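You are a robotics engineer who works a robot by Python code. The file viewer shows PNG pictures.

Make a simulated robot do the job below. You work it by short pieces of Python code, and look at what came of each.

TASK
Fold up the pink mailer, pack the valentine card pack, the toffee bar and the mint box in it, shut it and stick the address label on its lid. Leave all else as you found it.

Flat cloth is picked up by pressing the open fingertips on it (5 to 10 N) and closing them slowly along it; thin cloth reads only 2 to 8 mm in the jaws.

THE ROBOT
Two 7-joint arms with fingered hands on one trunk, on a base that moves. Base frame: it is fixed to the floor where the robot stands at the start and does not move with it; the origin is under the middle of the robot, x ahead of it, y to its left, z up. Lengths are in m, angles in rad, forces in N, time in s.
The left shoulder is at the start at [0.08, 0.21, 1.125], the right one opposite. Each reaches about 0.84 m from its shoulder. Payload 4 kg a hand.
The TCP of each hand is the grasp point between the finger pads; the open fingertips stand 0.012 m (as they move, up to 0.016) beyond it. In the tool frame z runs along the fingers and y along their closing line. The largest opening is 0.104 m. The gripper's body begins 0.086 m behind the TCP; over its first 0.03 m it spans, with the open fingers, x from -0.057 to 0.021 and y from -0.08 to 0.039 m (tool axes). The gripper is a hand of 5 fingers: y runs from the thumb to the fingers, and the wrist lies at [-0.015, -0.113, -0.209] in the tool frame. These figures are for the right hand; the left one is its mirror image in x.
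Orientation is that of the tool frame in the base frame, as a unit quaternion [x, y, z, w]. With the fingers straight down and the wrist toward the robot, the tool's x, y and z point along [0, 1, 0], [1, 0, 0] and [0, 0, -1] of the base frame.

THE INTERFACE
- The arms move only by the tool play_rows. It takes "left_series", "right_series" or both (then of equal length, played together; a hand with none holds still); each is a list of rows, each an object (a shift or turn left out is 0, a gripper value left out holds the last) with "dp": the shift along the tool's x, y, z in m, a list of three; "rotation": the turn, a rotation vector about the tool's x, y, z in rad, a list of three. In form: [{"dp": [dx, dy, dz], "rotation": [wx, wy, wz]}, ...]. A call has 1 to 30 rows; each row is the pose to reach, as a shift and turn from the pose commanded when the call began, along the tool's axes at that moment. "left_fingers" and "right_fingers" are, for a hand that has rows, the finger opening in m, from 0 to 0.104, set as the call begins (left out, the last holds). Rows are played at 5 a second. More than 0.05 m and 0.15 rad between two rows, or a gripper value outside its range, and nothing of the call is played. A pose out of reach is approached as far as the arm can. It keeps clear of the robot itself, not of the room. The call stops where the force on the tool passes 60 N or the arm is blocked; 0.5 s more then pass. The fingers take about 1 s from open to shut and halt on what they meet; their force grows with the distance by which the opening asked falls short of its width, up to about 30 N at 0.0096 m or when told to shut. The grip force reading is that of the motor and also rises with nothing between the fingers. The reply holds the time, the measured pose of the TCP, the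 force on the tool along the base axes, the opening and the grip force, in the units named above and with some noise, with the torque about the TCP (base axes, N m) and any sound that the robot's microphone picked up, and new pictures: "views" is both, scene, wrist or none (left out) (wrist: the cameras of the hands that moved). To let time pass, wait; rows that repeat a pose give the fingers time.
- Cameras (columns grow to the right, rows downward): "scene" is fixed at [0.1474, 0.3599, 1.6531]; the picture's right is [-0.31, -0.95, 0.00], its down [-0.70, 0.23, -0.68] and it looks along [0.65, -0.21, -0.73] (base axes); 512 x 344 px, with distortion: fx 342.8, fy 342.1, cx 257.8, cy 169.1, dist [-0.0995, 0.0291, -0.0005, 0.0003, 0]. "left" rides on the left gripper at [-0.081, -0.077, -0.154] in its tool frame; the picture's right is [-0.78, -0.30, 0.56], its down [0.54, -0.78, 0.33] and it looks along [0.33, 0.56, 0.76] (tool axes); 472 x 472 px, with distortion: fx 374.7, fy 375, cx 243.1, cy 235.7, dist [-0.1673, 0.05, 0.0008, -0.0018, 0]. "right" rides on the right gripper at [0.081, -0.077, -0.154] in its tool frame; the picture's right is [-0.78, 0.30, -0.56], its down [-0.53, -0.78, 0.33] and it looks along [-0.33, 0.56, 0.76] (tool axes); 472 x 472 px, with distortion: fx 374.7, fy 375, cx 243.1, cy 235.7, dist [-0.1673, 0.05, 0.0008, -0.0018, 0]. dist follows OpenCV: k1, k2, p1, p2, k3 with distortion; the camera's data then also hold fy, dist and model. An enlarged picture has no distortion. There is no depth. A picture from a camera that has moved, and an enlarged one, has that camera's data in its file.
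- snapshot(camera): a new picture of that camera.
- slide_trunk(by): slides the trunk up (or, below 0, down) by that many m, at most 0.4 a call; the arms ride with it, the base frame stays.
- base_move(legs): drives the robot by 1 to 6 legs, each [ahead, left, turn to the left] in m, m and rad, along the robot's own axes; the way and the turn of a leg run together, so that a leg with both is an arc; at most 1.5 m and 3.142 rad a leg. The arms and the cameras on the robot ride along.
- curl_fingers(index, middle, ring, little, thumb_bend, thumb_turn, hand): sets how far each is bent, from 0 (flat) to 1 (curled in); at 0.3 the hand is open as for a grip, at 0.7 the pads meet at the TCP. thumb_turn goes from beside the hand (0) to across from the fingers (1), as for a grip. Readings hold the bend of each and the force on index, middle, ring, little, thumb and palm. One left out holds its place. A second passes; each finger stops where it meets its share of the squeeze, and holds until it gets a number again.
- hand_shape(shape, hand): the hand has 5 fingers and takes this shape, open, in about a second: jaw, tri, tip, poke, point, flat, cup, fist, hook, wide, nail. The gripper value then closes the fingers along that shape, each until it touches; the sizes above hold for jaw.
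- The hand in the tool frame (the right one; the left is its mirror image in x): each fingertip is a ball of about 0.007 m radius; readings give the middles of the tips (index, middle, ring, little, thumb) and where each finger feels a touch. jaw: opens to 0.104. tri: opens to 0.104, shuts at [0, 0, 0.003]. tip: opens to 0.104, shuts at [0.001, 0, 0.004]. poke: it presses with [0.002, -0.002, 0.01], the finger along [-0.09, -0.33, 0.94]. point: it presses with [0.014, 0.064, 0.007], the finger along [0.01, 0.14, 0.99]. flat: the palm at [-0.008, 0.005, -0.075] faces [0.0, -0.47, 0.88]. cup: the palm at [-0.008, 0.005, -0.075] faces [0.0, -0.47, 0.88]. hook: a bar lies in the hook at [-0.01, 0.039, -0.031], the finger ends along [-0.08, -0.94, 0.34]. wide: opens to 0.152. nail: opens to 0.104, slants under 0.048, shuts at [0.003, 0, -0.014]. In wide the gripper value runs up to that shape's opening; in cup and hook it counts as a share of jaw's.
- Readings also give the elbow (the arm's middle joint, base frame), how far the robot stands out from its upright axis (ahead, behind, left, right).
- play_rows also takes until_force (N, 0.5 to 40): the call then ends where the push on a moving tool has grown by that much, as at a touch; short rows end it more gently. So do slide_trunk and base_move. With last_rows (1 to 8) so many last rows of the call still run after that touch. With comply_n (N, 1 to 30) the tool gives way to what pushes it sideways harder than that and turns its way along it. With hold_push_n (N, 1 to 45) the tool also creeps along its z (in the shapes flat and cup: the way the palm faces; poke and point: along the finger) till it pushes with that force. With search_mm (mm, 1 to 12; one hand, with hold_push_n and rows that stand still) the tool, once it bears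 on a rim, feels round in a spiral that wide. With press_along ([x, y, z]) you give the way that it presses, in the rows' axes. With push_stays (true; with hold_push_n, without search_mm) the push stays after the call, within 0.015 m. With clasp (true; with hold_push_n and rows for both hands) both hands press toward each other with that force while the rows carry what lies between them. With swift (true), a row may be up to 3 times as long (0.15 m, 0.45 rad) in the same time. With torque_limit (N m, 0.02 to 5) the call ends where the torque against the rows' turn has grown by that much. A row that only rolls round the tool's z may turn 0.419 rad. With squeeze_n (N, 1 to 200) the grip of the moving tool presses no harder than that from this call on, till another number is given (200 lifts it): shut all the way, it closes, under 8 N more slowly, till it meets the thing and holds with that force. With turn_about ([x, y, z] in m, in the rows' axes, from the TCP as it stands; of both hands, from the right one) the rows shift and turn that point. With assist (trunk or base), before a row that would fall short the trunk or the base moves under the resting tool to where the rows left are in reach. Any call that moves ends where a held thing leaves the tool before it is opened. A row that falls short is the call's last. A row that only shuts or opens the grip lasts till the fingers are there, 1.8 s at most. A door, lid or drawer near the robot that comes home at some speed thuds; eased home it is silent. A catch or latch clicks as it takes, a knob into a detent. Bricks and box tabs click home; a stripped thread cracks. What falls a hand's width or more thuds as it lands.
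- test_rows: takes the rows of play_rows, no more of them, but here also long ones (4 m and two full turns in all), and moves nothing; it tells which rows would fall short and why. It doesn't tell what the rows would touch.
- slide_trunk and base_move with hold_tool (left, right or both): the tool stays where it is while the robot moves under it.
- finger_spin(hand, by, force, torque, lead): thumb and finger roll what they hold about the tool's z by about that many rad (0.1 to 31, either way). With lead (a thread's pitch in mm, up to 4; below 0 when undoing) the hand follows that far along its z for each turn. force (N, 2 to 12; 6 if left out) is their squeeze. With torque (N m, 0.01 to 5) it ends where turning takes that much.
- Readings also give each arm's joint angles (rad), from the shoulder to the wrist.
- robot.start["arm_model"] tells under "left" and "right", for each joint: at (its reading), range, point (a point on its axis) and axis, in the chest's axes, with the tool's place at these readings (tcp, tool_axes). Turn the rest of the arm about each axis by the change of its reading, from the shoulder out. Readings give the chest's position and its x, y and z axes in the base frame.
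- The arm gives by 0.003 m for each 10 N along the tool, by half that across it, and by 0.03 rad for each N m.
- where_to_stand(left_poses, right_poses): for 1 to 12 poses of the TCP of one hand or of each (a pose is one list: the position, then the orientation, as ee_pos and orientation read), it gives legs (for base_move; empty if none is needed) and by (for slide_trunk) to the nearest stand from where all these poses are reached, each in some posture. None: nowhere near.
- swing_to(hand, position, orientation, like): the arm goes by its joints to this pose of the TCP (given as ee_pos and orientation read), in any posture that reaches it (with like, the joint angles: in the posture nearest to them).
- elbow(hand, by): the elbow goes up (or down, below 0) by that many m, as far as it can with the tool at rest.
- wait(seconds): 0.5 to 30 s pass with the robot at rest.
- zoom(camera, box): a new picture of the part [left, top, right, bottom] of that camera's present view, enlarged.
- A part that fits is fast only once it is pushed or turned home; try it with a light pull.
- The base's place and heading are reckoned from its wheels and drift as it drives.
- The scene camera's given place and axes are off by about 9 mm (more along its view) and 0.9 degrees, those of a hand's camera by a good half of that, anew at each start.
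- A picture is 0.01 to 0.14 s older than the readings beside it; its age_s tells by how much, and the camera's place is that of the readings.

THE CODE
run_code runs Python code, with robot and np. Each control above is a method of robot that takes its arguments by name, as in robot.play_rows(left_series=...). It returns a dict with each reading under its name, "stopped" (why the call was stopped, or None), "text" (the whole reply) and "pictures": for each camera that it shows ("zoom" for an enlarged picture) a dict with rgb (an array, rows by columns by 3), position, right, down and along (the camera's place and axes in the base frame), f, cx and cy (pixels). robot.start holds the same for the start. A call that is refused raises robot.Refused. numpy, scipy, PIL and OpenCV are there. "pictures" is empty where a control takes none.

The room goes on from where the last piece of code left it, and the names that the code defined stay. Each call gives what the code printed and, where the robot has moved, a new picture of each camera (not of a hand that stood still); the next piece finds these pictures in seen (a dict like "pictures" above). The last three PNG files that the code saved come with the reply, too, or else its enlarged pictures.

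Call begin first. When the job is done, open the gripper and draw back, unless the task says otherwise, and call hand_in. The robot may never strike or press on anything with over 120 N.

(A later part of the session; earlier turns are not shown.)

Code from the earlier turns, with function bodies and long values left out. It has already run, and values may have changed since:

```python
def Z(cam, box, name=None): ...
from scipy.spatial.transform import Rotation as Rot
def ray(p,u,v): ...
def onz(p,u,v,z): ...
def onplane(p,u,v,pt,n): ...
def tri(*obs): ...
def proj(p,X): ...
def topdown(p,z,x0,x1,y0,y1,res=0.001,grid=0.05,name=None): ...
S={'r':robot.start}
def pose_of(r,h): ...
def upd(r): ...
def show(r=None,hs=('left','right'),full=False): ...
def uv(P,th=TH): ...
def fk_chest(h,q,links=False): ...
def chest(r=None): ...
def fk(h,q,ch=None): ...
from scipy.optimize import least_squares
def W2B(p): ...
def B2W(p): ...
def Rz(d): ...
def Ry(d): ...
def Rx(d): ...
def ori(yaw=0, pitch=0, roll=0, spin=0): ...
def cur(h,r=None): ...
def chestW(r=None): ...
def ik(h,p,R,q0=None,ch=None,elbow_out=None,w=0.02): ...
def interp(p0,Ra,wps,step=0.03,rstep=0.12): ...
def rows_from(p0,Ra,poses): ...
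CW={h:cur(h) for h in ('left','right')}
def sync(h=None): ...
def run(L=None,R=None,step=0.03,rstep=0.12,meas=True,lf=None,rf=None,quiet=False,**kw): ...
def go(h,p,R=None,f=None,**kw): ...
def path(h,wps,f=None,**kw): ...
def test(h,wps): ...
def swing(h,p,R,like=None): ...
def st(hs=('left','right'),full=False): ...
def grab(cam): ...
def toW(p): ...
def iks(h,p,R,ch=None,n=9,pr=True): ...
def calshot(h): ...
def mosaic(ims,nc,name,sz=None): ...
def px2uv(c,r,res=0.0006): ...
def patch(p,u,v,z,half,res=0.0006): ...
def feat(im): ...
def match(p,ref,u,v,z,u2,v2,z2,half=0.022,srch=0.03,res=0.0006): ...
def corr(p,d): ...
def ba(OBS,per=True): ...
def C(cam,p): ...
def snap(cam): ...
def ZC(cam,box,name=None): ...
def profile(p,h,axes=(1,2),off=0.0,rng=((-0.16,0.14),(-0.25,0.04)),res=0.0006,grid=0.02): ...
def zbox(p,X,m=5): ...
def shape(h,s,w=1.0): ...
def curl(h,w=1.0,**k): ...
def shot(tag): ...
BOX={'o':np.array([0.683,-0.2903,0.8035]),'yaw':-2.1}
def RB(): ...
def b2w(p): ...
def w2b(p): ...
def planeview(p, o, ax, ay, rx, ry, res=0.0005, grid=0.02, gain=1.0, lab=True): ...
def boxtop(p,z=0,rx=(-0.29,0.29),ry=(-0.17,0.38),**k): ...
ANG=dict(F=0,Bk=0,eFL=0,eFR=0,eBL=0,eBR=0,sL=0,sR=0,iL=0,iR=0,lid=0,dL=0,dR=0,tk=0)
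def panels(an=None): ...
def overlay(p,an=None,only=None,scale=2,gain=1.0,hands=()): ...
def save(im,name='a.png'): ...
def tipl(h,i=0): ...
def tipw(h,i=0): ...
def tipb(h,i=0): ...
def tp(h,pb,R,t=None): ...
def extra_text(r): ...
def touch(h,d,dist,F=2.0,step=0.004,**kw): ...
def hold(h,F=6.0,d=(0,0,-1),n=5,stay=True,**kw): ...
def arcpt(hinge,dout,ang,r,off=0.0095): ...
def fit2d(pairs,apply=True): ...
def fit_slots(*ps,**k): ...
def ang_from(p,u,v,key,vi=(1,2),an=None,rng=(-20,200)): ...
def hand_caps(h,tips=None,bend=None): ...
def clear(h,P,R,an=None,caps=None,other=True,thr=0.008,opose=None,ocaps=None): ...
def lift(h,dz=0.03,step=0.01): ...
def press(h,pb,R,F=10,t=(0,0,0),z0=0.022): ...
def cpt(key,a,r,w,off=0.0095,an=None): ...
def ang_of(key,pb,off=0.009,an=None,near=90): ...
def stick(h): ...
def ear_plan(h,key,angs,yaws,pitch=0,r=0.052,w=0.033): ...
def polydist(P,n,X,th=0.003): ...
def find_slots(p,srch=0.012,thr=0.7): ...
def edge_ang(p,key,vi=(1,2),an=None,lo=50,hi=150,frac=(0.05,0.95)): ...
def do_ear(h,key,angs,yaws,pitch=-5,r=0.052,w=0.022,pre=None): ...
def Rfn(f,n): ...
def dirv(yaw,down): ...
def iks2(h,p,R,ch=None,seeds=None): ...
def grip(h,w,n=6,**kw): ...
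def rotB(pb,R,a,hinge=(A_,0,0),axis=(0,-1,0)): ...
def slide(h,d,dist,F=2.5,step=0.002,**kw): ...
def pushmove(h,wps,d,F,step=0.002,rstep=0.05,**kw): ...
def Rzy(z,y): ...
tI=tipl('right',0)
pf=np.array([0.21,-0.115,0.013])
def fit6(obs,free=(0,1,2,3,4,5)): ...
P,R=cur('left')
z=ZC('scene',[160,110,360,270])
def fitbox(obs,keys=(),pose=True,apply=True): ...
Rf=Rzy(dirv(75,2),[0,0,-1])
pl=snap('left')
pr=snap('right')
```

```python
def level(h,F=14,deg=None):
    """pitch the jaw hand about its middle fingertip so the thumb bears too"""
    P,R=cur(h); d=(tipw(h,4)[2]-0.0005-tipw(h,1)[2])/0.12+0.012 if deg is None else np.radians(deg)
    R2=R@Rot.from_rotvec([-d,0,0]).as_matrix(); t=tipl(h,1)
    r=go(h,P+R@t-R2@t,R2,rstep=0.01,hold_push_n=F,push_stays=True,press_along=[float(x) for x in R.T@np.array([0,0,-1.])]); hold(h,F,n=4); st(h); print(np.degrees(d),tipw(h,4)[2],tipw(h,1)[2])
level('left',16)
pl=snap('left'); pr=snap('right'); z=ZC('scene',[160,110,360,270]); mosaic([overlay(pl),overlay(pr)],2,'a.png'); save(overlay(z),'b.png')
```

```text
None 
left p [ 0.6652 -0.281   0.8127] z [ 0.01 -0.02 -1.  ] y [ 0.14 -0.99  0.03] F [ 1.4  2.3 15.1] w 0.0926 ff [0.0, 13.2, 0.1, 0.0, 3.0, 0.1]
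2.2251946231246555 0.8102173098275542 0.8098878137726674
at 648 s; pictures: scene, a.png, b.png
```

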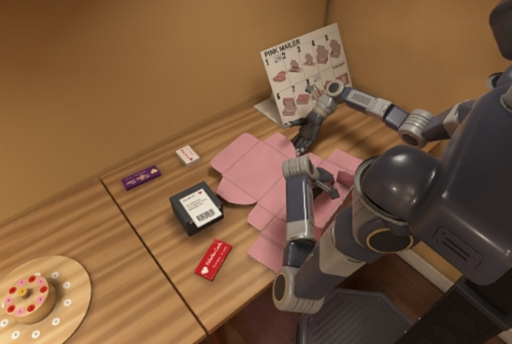

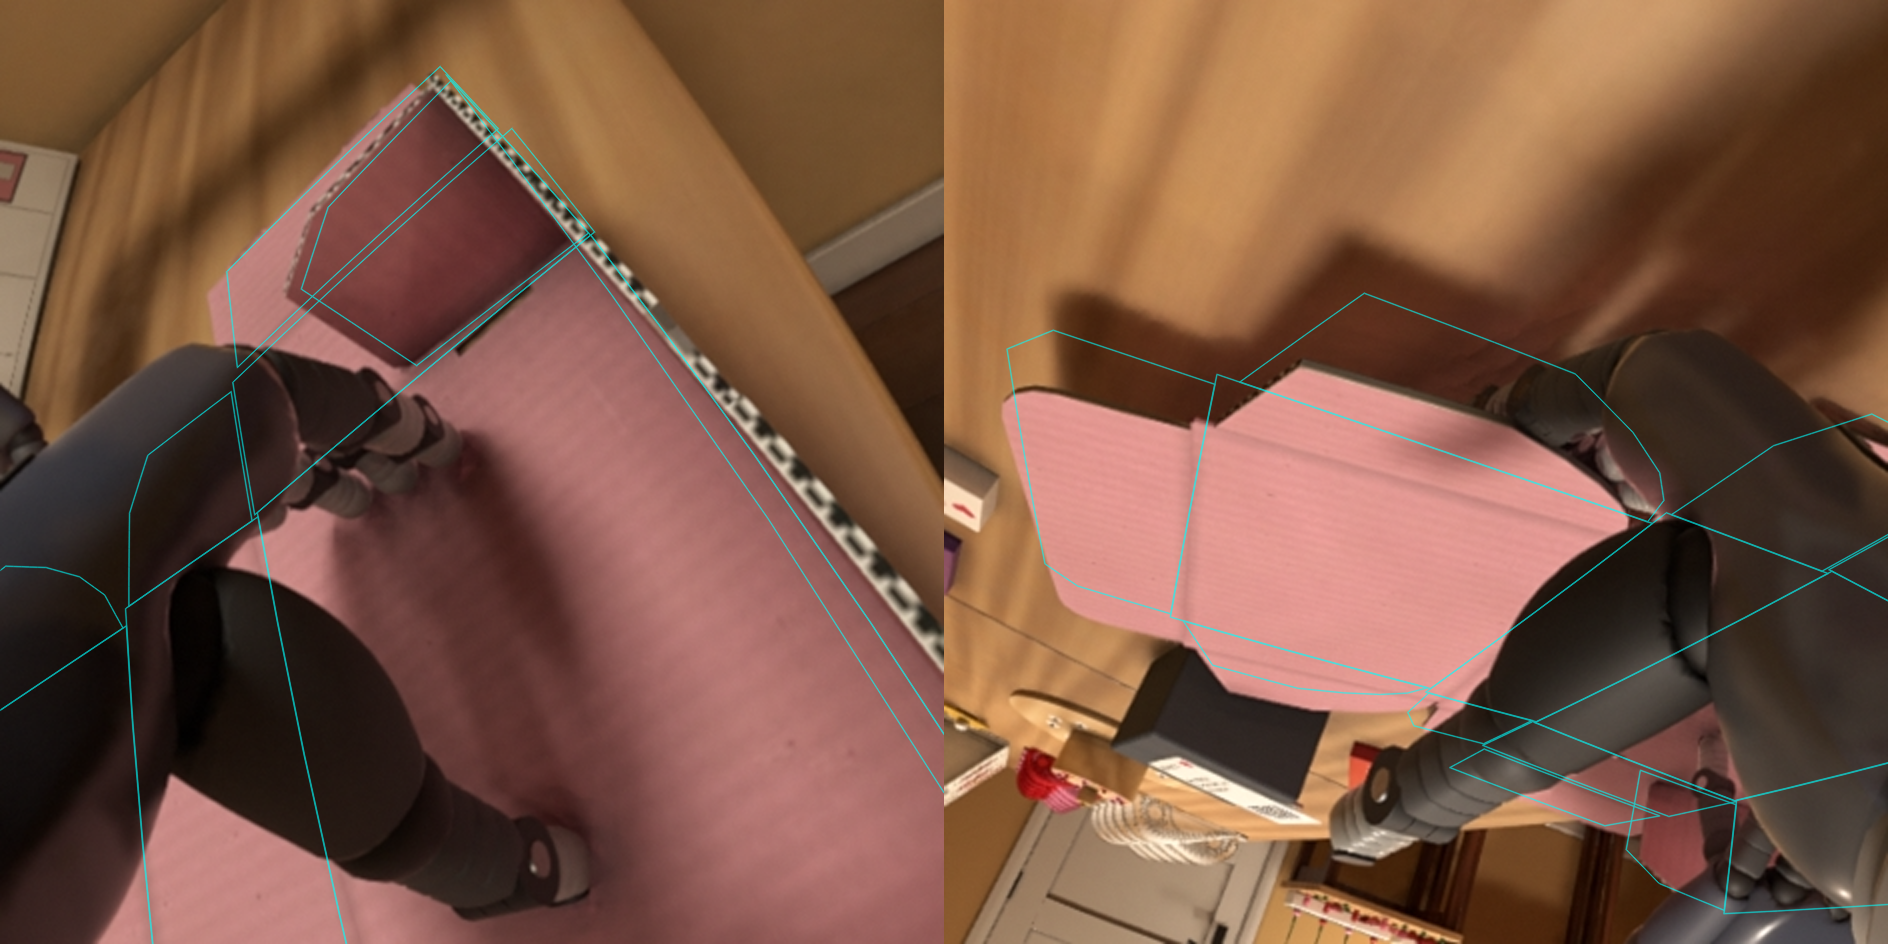

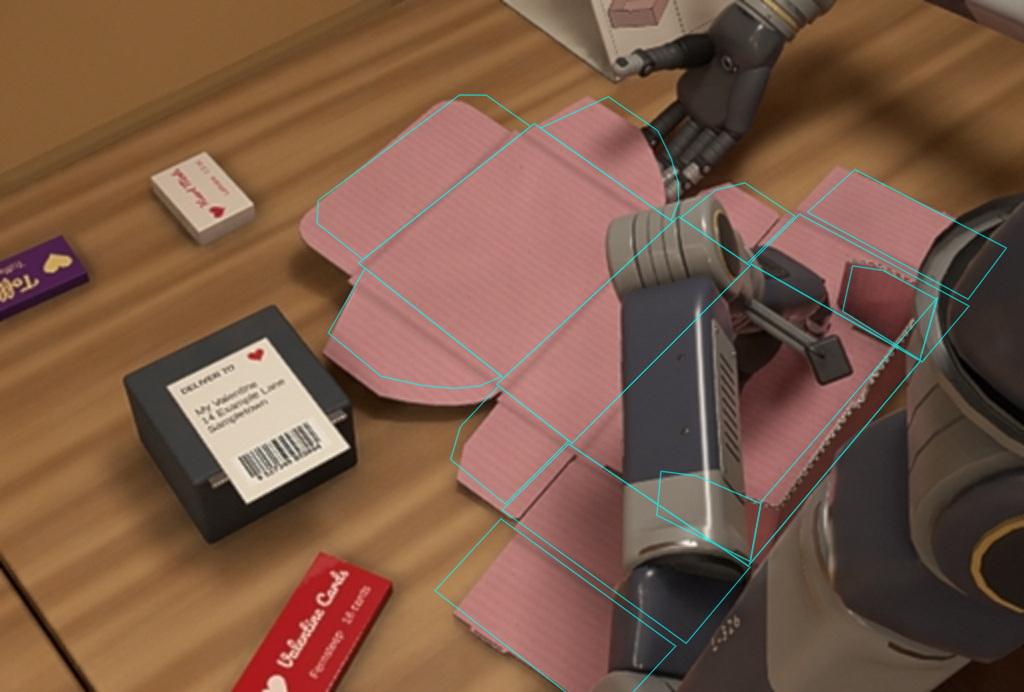

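```python
fitbox([(z,(454,616),2,(0.071,0.268,0)),(z,(323,352),2,('dL',5)),(z,(588,97),2,('dR',5)),(z,(838,166),2,(0.071,-0.268,0)),(z,(574,458),2,(0.078,0.117,0)),(z,(773,508),2,('F',1)),
(pl,(410,85),2,(-0.071,-0.268,0)),(pl,(208,296),2,(0.071,-0.268,0)),(pl,(434,85),2,('F',2)),
(pr,(1303-944,367),2,('dR',5)),(pr,(1193-944,421),2,('lid',2)),(pr,(1183-944,641),2,('lid',1))],keys=('Bk','lid','dR','F'))
print([tipb('right',i) for i in range(4)],tipb('left',1),tipb('left',4))
for a in (70,80,88): print(a,[c for c in clear('left',*cur('left'),dict(Bk=a,lid=10,dR=20),other=False) if c[0] not in('base','table')])
pb0=tipb('right'); Rb0=RB().T@cur('right')[1]
ws=[]
for da in (10,20,30,40,50,60,70):
    pb,R=rotB(pb0,Rb0,da); R=rotB(pb0,Rb0,da*1.1)[1]; pb=pb+[0,0.008*min(1,da/30),0]; ws.append(tp('right',pb,R,tI)); print(da,pb,[c for c in clear('right',*ws[-1],dict(Bk=ANG['Bk']+da-5,lid=10,dR=25),thr=0.004) if c[0]!='dR'])
print(test('right',ws))
```

```text
o [ 0.6558 -0.2612  0.8015] yaw 15.0 {'Bk': 11.3, 'lid': -3.4, 'dR': 16.0, 'F': 91.9} res [-1.7 -0.8  0.2  0.9  0.1 -0.3 -1.2  0.2 -0.4 -0.3  1.6 -0.2  2.5  0.8  0.7  1.2 -2.1 -0.6  0.2  0.   0.7 -0.3 -0.3  1.4]
[array([ 0.2154, -0.1336,  0.0133]), array([ 0.1986, -0.1266,  0.0138]), array([ 0.1817, -0.125 ,  0.0122]), array([ 0.1607, -0.1393,  0.0163])] [ 0.0076 -0.0826  0.0084] [0.0115 0.0357 0.0087]
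70 []
80 []
88 [('lid', 'palm', 4), ('lid', 'wrist', -22), ('lid', 'wrist2', -9), ('tk', 'wrist', -22), ('tk', 'wrist2', -5), ('dL', 'wrist', -18), ('dL', 'wrist2', 1)]
10 [ 0.211  -0.1309  0.0372] []
20 [ 0.2025 -0.1283  0.06  ] []
30 [ 0.1902 -0.1256  0.0809] [('eBR', 'little2', 4), ('lid', 'ring3', 4)]
40 [ 0.1744 -0.1256  0.0995] [('eBR', 'little2', 3)]
50 [ 0.1556 -0.1256  0.1149] [('eBR', 'little2', 3)]
60 [ 0.1345 -0.1256  0.1269] [('eBR', 'little2', 2)]
70 [ 0.1115 -0.1256  0.1351] [('eBR', 'little1', 3), ('eBR', 'little2', 2), ('eBR', 'little3', 4)]
every row is in reach
right fingertips at the last pose, as now bent (base frame): [[0.87, -0.06, 0.935], [0.862, -0.057, 0.921], [0.859, -0.057, 0.903], [0.861, -0.073, 0.884], [0.769, -0.122, 0.958]]
at 650 s; pictures: scene
```

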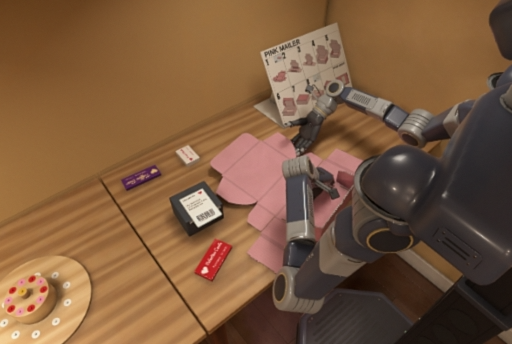

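```python
for i,x in enumerate(ws[:4]):
    go('right',*x,step=0.005,rstep=0.05,meas=(i==0)); print(tipb('right'),tipb('left',1)); st('right')
st('left')
pl=snap('left'); pr=snap('right'); an=dict(Bk=45,lid=10,dR=20); mosaic([overlay(pl,an),overlay(pr,an)],2,'a.png')
```

```text
[ 0.2104 -0.1313  0.0359] [ 0.0072 -0.0825  0.0091]
right p [ 0.8752 -0.3359  0.895 ] z [0.06 1.   0.02] y [ 0.18  0.01 -0.98] F [-0.3 -3.4 -2.8] w 0.1036 ff [0.2, 0.0, 1.4, 3.3, 0.0, 0.0]
[ 0.2023 -0.1299  0.0585] [ 0.0078 -0.0814  0.0089]
right p [ 0.8578 -0.3392  0.9121] z [0.05 1.   0.08] y [ 0.36  0.05 -0.93] F [ 1.1 -4.6 -3.7] w 0.1031 ff [0.4, 0.0, 2.2, 2.4, 0.0, 0.0]
[ 0.1912 -0.1281  0.0797] [ 0.0075 -0.0809  0.0087]
right p [ 0.8373 -0.3423  0.9275] z [0.03 0.99 0.13] y [ 0.53  0.09 -0.85] F [ 1.4 -2.9 -4.6] w 0.1025 ff [0.0, 0.0, 1.2, 4.1, 0.0, 0.0]
[ 0.1753 -0.1282  0.0979] [ 0.0072 -0.082   0.0095]
right p [ 0.8139 -0.3487  0.9375] z [0.01 0.98 0.19] y [ 0.68  0.13 -0.73] F [ 3.  -3.  -2.8] w 0.1025 ff [0.0, 0.0, 1.3, 3.7, 0.0, 0.1]
left p [ 0.6648 -0.282   0.813 ] z [ 0.01 -0.02 -1.  ] y [ 0.15 -0.99  0.02] F [-2.2  2.5 15.5] w 0.091 ff [0.0, 11.6, 0.0, 0.1, 4.3, 0.0]
at 660 s; pictures: scene, right, a.png
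```

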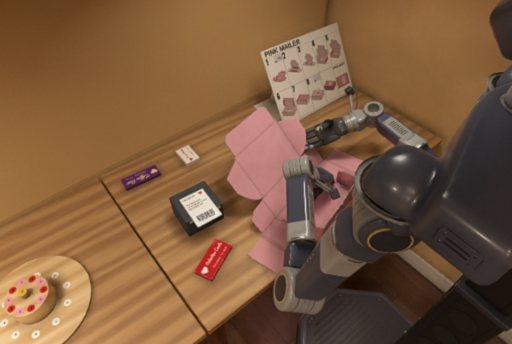

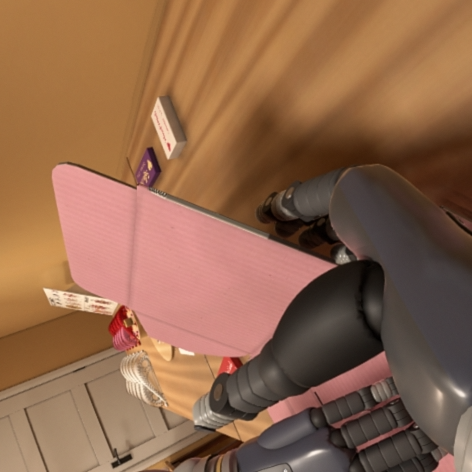

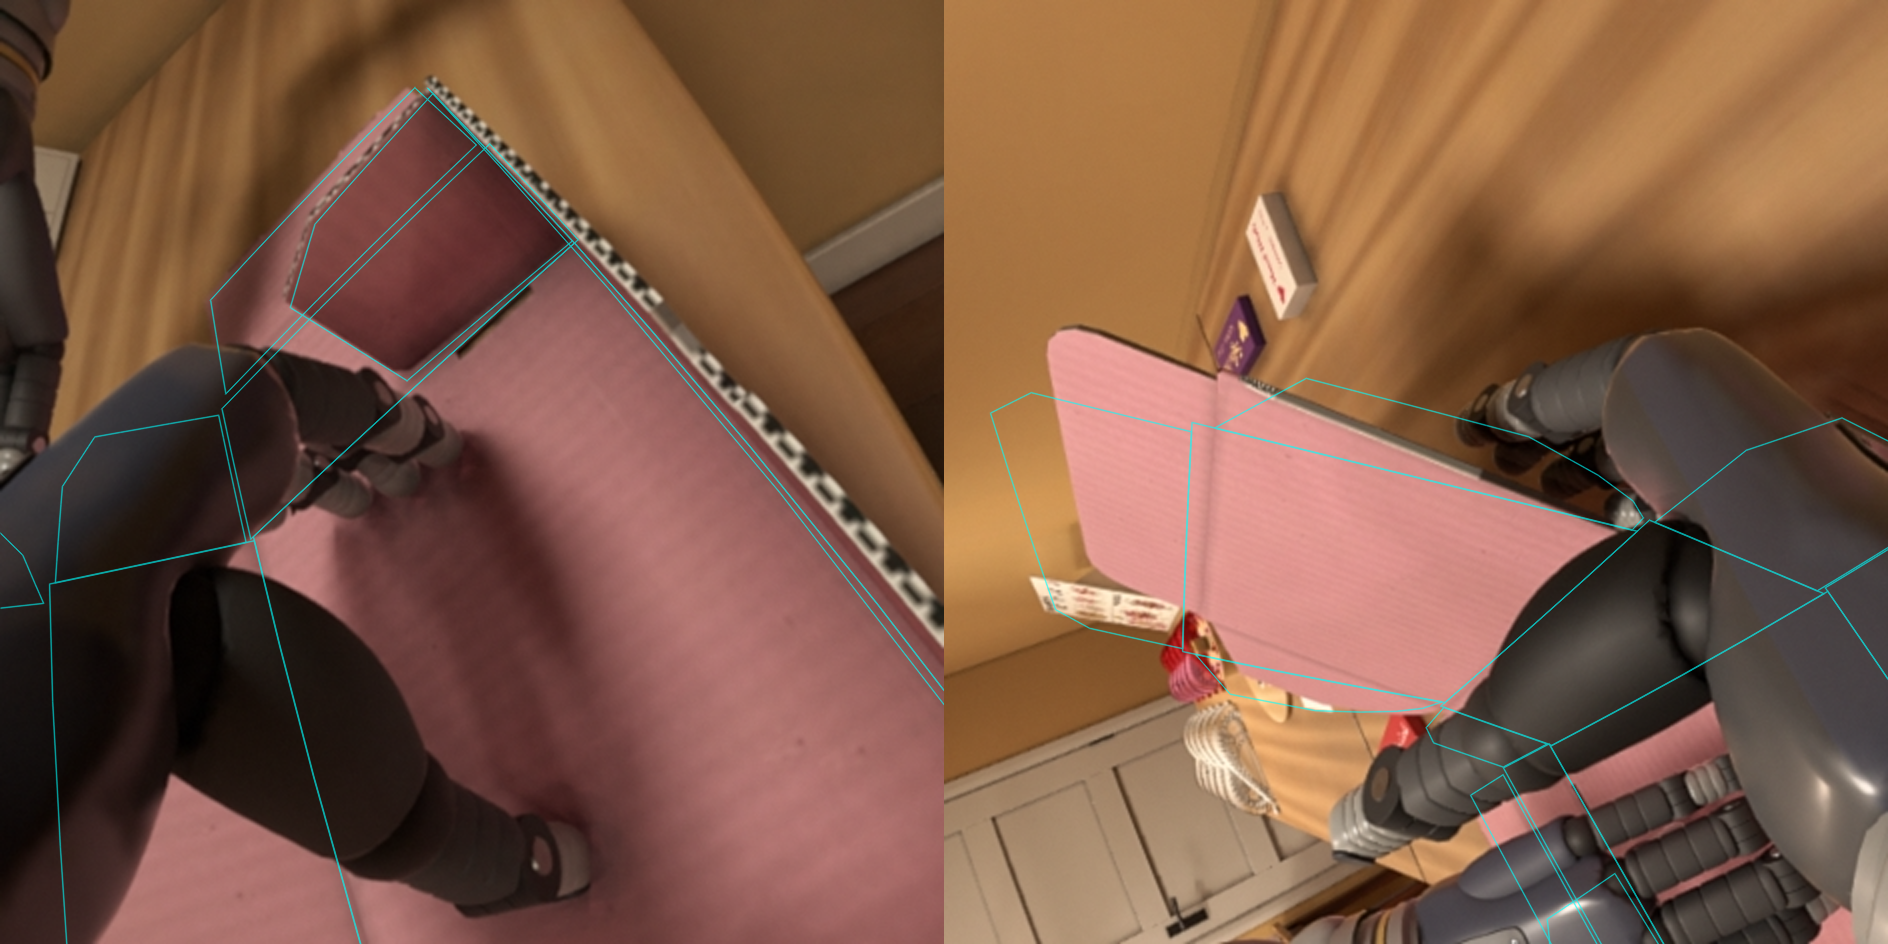

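```python
for i,x in enumerate(ws[4:]):
    go('right',*x,step=0.005,rstep=0.05,meas=False); print(tipb('right'),tipb('left',1)); st('right')
st('left'); upd(robot.wait(seconds=1))
pr1=snap('right')
path('right',[ws[5],ws[4],ws[3],ws[2]],step=0.008,rstep=0.08,meas=False); st('right')
P,R=CW['right']; go('right',P+RB()@np.array([0,-0.08,0]),R,step=0.01,meas=False); st('right')
pl=snap('left'); pr=snap('right'); z=ZC('scene',[180,70,380,260]); an=dict(Bk=48,lid=3,dR=25); mosaic([overlay(pr1,dict(Bk=75,lid=5,dR=50)),overlay(pr,an)],2,'a.png'); save(overlay(z,an),'b.png')
```

```text
[ 0.1574 -0.1264  0.1158] [ 0.0072 -0.0813  0.0093]
right p [ 0.7899 -0.3531  0.946 ] z [-0.03  0.97  0.24] y [ 0.8   0.16 -0.58] F [ 2.7 -2.4 -1.5] w 0.1025 ff [0.0, 0.9, 1.6, 1.5, 0.1, 0.1]
[ 0.136  -0.1282  0.127 ] [ 0.0072 -0.0813  0.0095]
right p [ 0.7654 -0.3617  0.9469] z [-0.08  0.96  0.27] y [ 0.89  0.19 -0.41] F [ 2.6 -1.3 -1.2] w 0.1025 ff [0.1, 0.8, 1.2, 1.6, 0.1, 0.0]
[ 0.1133 -0.1282  0.1344] [ 0.007  -0.0819  0.0098]
right p [ 0.7409 -0.3678  0.9432] z [-0.12  0.95  0.3 ] y [ 0.95  0.2  -0.23] F [ 2.9 -1.6 -0.9] w 0.1018 ff [0.1, 0.3, 0.4, 2.8, 0.1, 0.1]
left p [ 0.6644 -0.2817  0.8129] z [ 0.01 -0.02 -1.  ] y [ 0.15 -0.99  0.02] F [-0.5  1.9 16.6] w 0.0906 ff [0.0, 10.3, 0.0, 0.1, 5.3, 0.0]
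right p [ 0.8345 -0.3412  0.9266] z [0.03 0.99 0.14] y [ 0.52  0.1  -0.85] F [ 0.6 -0.1  0.7] w 0.1015 ff [0.0, 0.1, 0.0, 0.1, 0.1, 0.0]
right p [ 0.8562 -0.4201  0.9262] z [0.03 0.99 0.14] y [ 0.52  0.1  -0.85] F [-0.5 -0.1  0.5] w 0.1015 ff [0.0, 0.0, 0.1, 0.1, 0.0, 0.0]
at 676 s; pictures: scene, right, a.png, b.png
```

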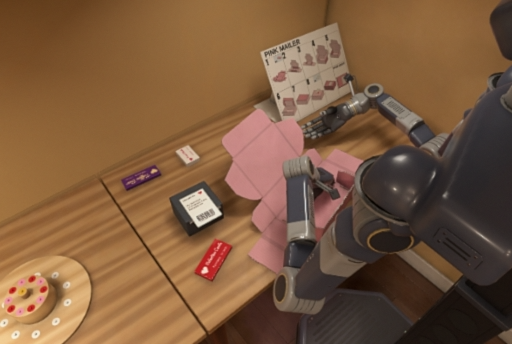

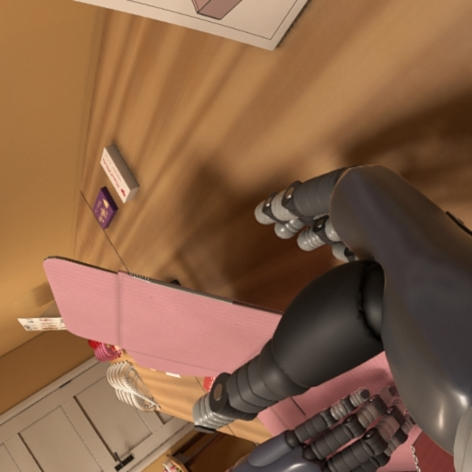

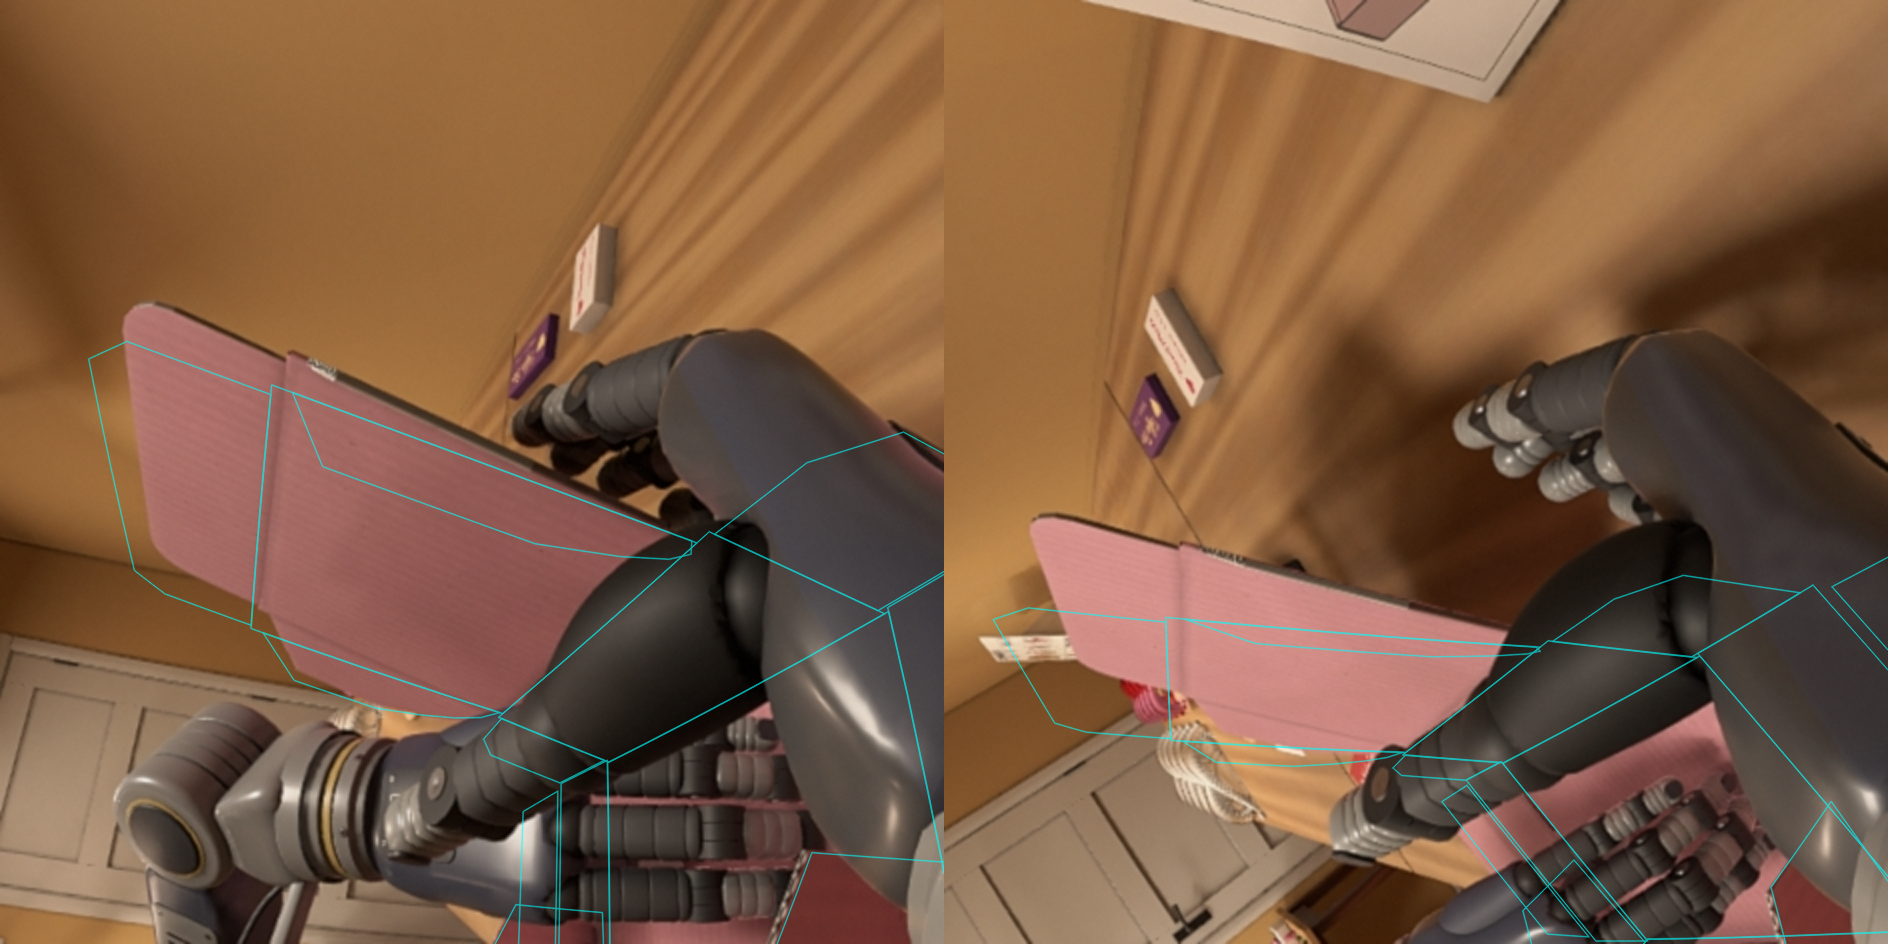

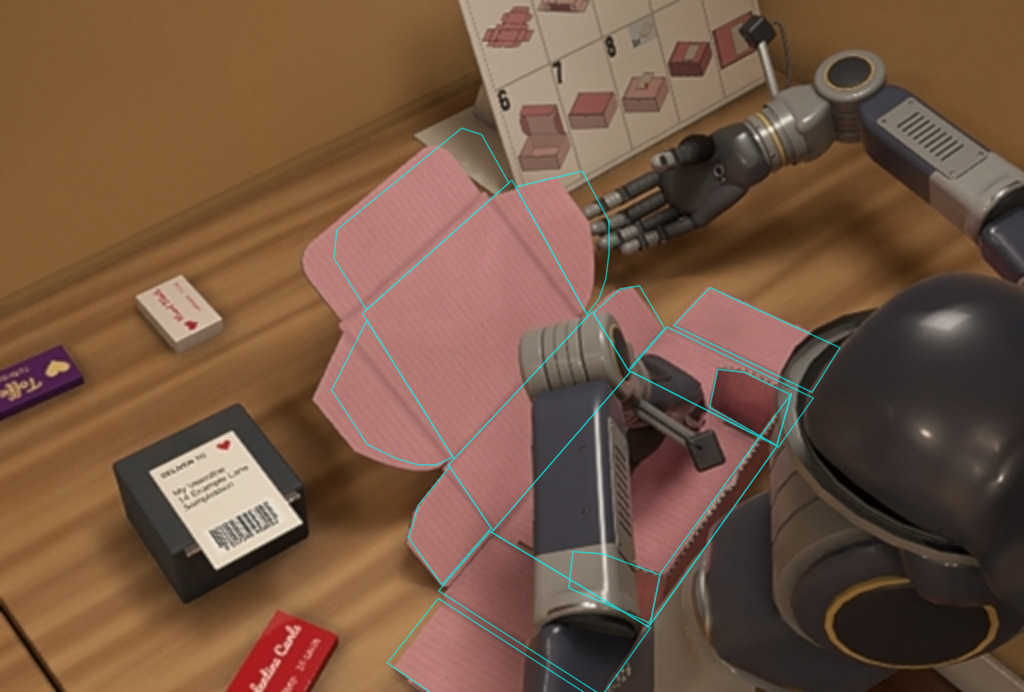

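```python
fitbox([(z,(388,663),2,(0.071,0.268,0)),(z,(313,399),2,('dL',5)),(z,(558,178),2,('dR',5)),(z,(710,288),2,(0.071,-0.268,0)),(z,(443,587),2,(0.078,0.191,0)),(z,(408,538),2,('eBL',2)),(z,(661,573),2,('F',1)),(z,(340,322),2,('lid',1)),
(pr,(1180-944,543),2,('lid',2)),(pr,(1184-944,690),2,('lid',1))],keys=('Bk','lid','dR'))
go('right',*tp('right',[0.16,-0.27,0.16],rotB(pf,Rf,50)[1],tI))
def drag(h,o_new,yaw_new,F=6,step=0.004):
    sync(h); P,R=CW[h]; pb=w2b(P); Rb=RB().T@R; o0=BOX['o'].copy(); y0=BOX['yaw']; ws=[]
    for s in np.linspace(0,1,6)[1:]:
        BOX['o']=o0+(np.r_[o_new,o0[2]]-o0)*s; BOX['yaw']=y0+(yaw_new-y0)*s; ws.append((b2w(pb),RB()@Rb))
    r=path(h,ws,step=step,rstep=0.02,meas=False,hold_push_n=F,push_stays=True,press_along=[float(x) for x in R.T@np.array([0,0,-1.])]); sync(h); st(h)
hold('left',7,n=6); st('left')
drag('left',[0.672,-0.295],-1.0,F=7)
pl=snap('left'); z=ZC('scene',[180,70,380,260]); save(overlay(pl),'a.png'); save(overlay(z),'b.png')
```

```text
o [ 0.6551 -0.2613  0.8015] yaw 15.3 {'Bk': 44.4, 'lid': -4.0, 'dR': 20.4} res [ 0.2  0.5  0.8 -1.7 -0.4 -1.1 -0.4 -0.5 -1.8  2.3 -0.7  0.2  0.2  0.3  0.7 -0.2  2.5 -0.6 -0.8  0.6]
None 
left p [ 0.6635 -0.2818  0.8133] z [ 0.01 -0.02 -1.  ] y [ 0.15 -0.99  0.02] F [0.2 0.3 6. ] w 0.0972 ff [0.1, 6.5, 0.0, 0.1, 0.0, 0.0]
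left p [ 0.6754 -0.3163  0.814 ] z [-0.   -0.02 -1.  ] y [-0.13 -0.99  0.02] F [-0.1  4.   7.2] w 0.0971 ff [0.0, 7.2, 0.0, 0.0, 0.1, 0.0]
at 685 s; pictures: scene, right, left, a.png, b.png
```

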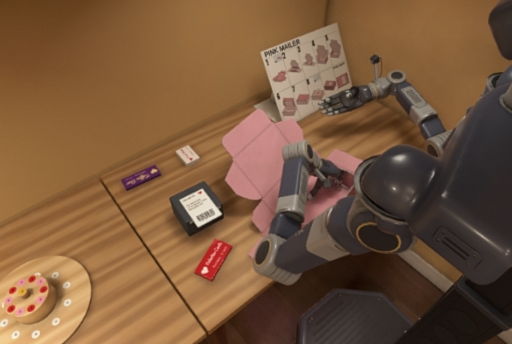

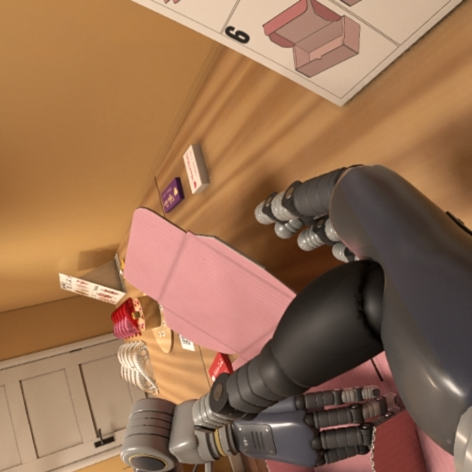

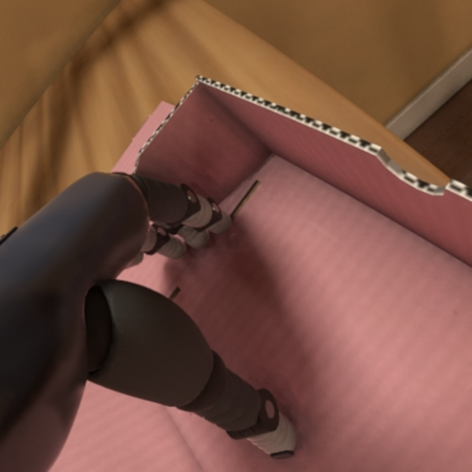

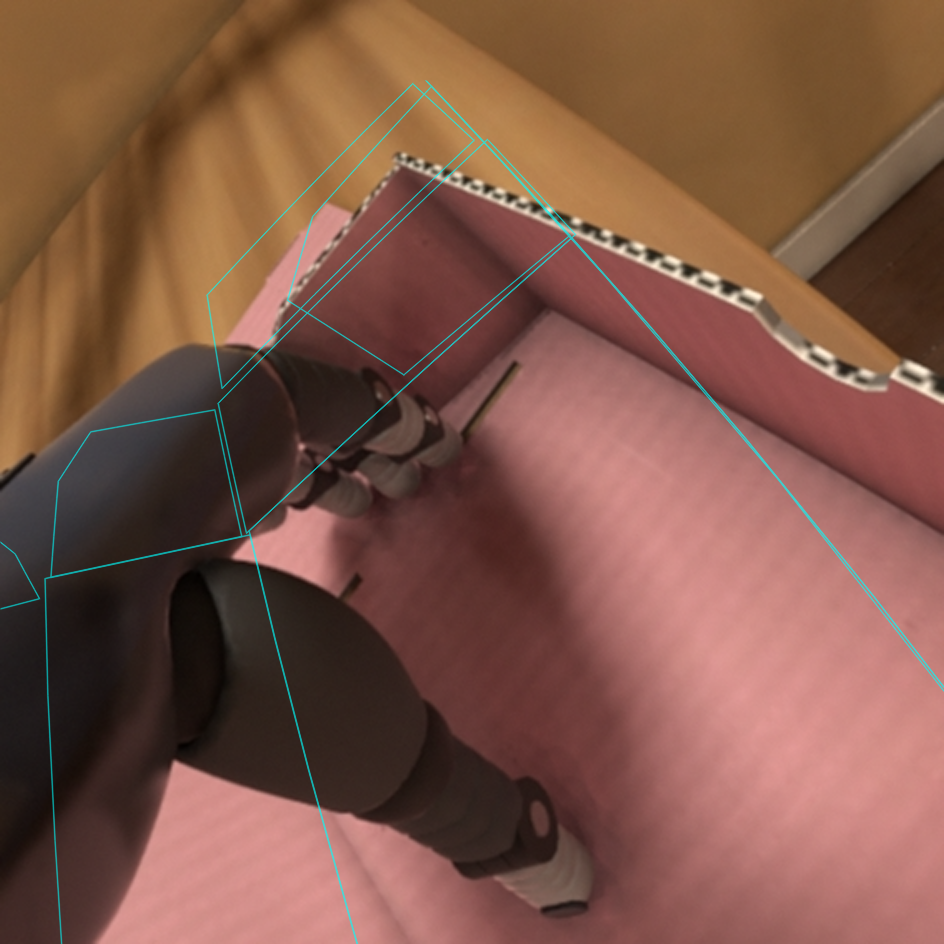

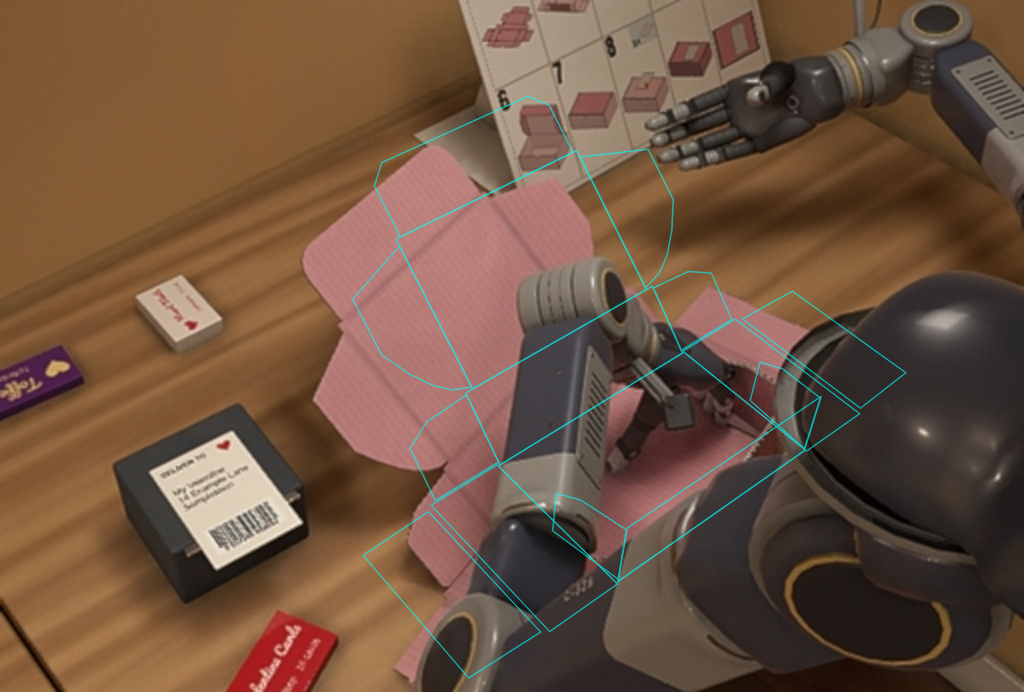

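```python
BOX['o']=np.array([0.6551,-0.2613,0.8015]); BOX['yaw']=15.3
P,R=cur('left'); path('left',[(P+[0,0.01,0.02],R),(P+[0,0.02,0.11],R),(np.array([0.6,-0.1,1.0]),ori(-60,0))],step=0.02)
def frame_of(key,an=None):
    P,n=panels(an)[key]; e=P[-1]-P[0]; e/=np.linalg.norm(e); d=(P[1]-P[0])-((P[1]-P[0])@e)*e; d/=np.linalg.norm(d); return P[0],d,e,n
o,d,e,n=frame_of('dR'); pg=o+d*0.04+e*0.09
Rg=Rzy(-d*np.cos(0.35)+e*np.sin(0.35),-n); grip('right',0.06)
ws=[tp('right',pg-0.06*Rg[:,2],Rg,[0,0,0]),tp('right',pg,Rg,[0,0,0])]
print([clear('right',*x) for x in ws]); print(test('right',ws)); iks2('right',*ws[1])
```

```text
[[], []]
every row is in reach
right fingertips at the last pose, as now bent (base frame): [[0.968, -0.023, 0.901], [0.956, -0.024, 0.889], [0.945, -0.029, 0.877], [0.936, -0.043, 0.869], [0.912, -0.029, 0.95]]
   [ 0.58  0.38 -0.61  1.35  1.13 -0.99  1.15] elbow [ 0.44 -0.54  0.95] margin 1.02
   [ 0.58  0.38 -0.6   1.35  1.13 -0.99  1.15] elbow [ 0.44 -0.54  0.95] margin 1.01
   [ 0.82  0.48 -1.    1.35 -1.87  0.86 -1.93] elbow [ 0.45 -0.58  0.96] margin 0.99
   [ 0.28  0.34 -0.19  1.35  1.02 -1.09  1.08] elbow [ 0.45 -0.5   0.95] margin 0.92
at 693 s; pictures: scene, right, left
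```

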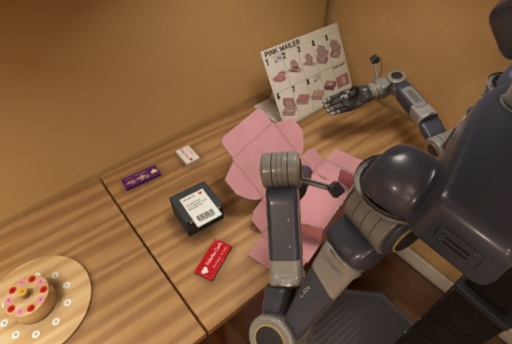

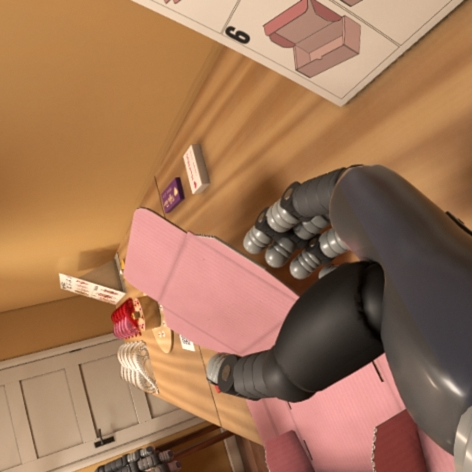

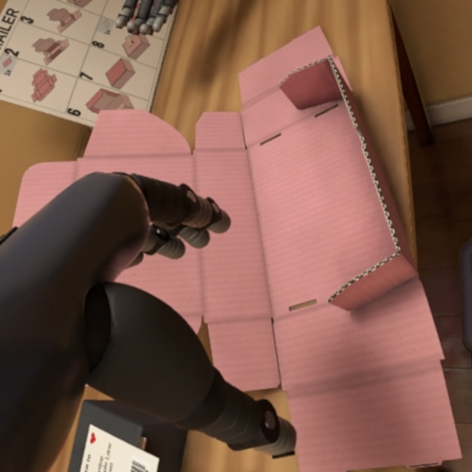

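```python
path('right',ws,step=0.015); grip('right',0.0,n=10,squeeze_n=7); st('right')
def carry(h,o_new,yaw_new,step=0.005,dz=0.0):
    sync(h); P,R=CW[h]; pb=w2b(P); Rb=RB().T@R; o0=BOX['o'].copy(); y0=BOX['yaw']; ws=[]
    for s in np.linspace(0,1,6)[1:]:
        BOX['o']=o0+(np.r_[o_new,o0[2]]-o0)*s; BOX['yaw']=y0+(yaw_new-y0)*s; ws.append((b2w(pb)+[0,0,dz],RB()@Rb))
    r=path(h,ws,step=step,rstep=0.02,meas=False); st(h)
carry('right',[0.675,-0.29],-1.0)
pl=snap('left'); fit_slots(pl,srch=0.02); save(overlay(pl))
```

```text
right p [ 0.8727 -0.3487  0.9247] z [ 0.22  0.97 -0.02] y [ 0.68 -0.17 -0.71] F [-0.5  0.4  0.8] w 0.0023 ff [3.2, 0.9, 2.1, 0.1, 5.8, 0.0]
right p [ 0.8597 -0.4357  0.9229] z [ 0.48  0.88 -0.03] y [ 0.6  -0.36 -0.71] F [-0.4  0.5  0.6] w 0.0024 ff [3.5, 1.2, 1.3, 0.0, 5.6, 0.0]
{'LB': 0.87, 'RB': 0.93}
box o [ 0.6627 -0.3003] yaw 2.98 res mm [1. 1.]
at 707 s; pictures: scene, right, a.png
```

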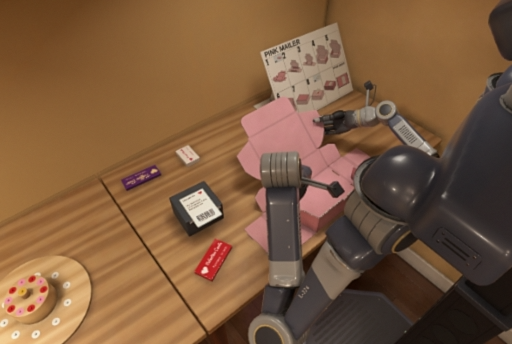

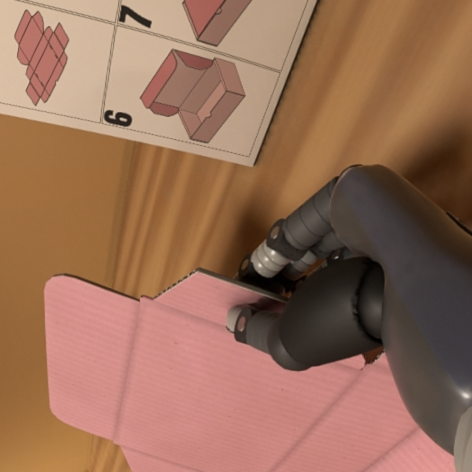

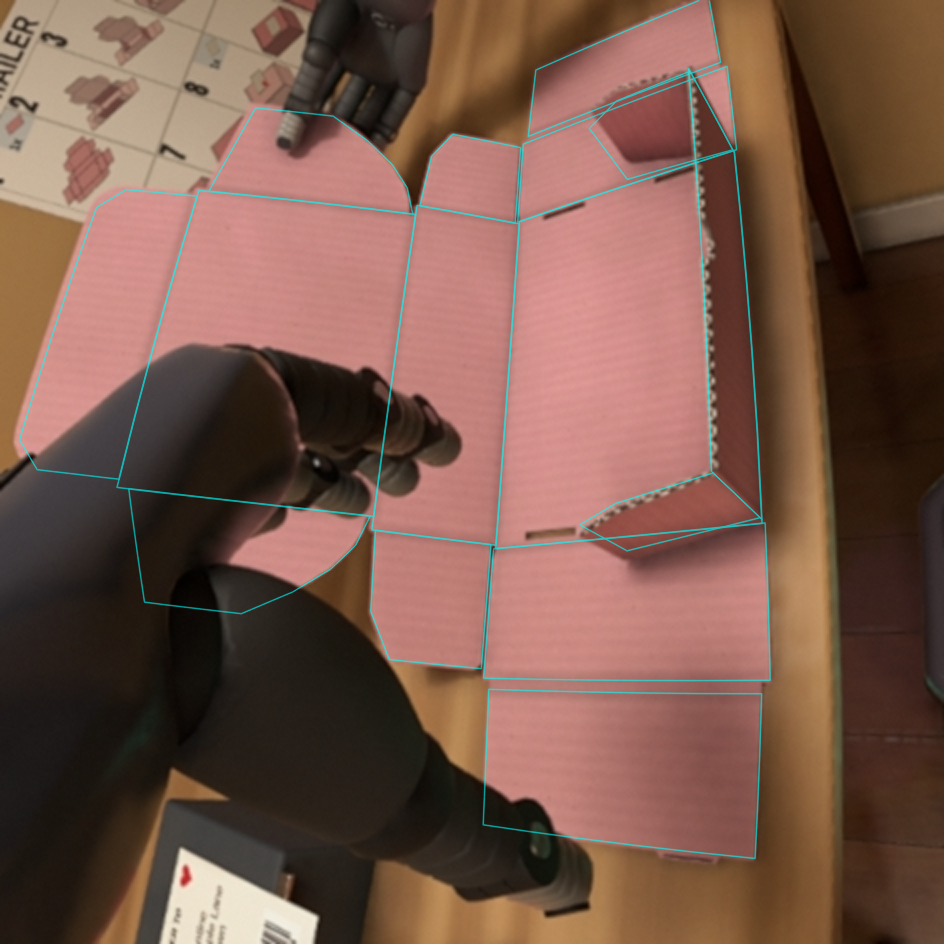

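```python
ANG.update(eFR=72)
go('left',*tp('left',[-0.012,0.0,0.13],ori(-90,1),[0,0,0])); press('left',[-0.012,0.0],ori(-90,1),15); st('left')
o,d,e,n=frame_of('dR'); P,R=cur('right'); pb=w2b(P); Rb=RB().T@R; ax=np.cross(d,n)
ws=[tp('right',*rotB(pb,Rb,-a,o,ax)[:1],rotB(pb,Rb,-a*0.6,o,ax)[1],[0,0,0]) for a in (15,30,45)]
print([clear('right',*x,dict(dR=20-a),thr=0.01) for x,a in zip(ws,(15,30,45))]); print(test('right',ws))
```

```text
None 
left p [ 0.6506 -0.3014  0.8124] z [ 0.01 -0.03 -1.  ] y [ 0.05 -1.    0.03] F [-2.5  4.5 16.3] w 0.0931 ff [0.0, 9.7, 0.0, 0.0, 6.6, 0.0]
[[('dR', 'index2', -1), ('dR', 'index3', -6), ('dR', 'middle2', 2), ('dR', 'middle3', -4), ('dR', 'ring2', 3), ('dR', 'ring3', -3), ('dR', 'thumb3', 1)], [('dR', 'index2', -2), ('dR', 'index3', -6), ('dR', 'middle2', 1), ('dR', 'middle3', -3), ('dR', 'ring2', 2), ('dR', 'ring3', -2), ('dR', 'thumb3', 0)], [('dR', 'index2', -4), ('dR', 'index3', -6), ('dR', 'middle2', 0), ('dR', 'middle3', -2), ('dR', 'ring2', 2), ('dR', 'ring3', -1), ('dR', 'thumb3', 0)]]
every row is in reach
right fingertips at the last pose, as now bent (base frame): [[0.98, -0.103, 0.901], [0.968, -0.102, 0.89], [0.955, -0.103, 0.88], [0.964, -0.103, 0.837], [0.968, -0.108, 0.908]]
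at 716 s; pictures: scene, left
```

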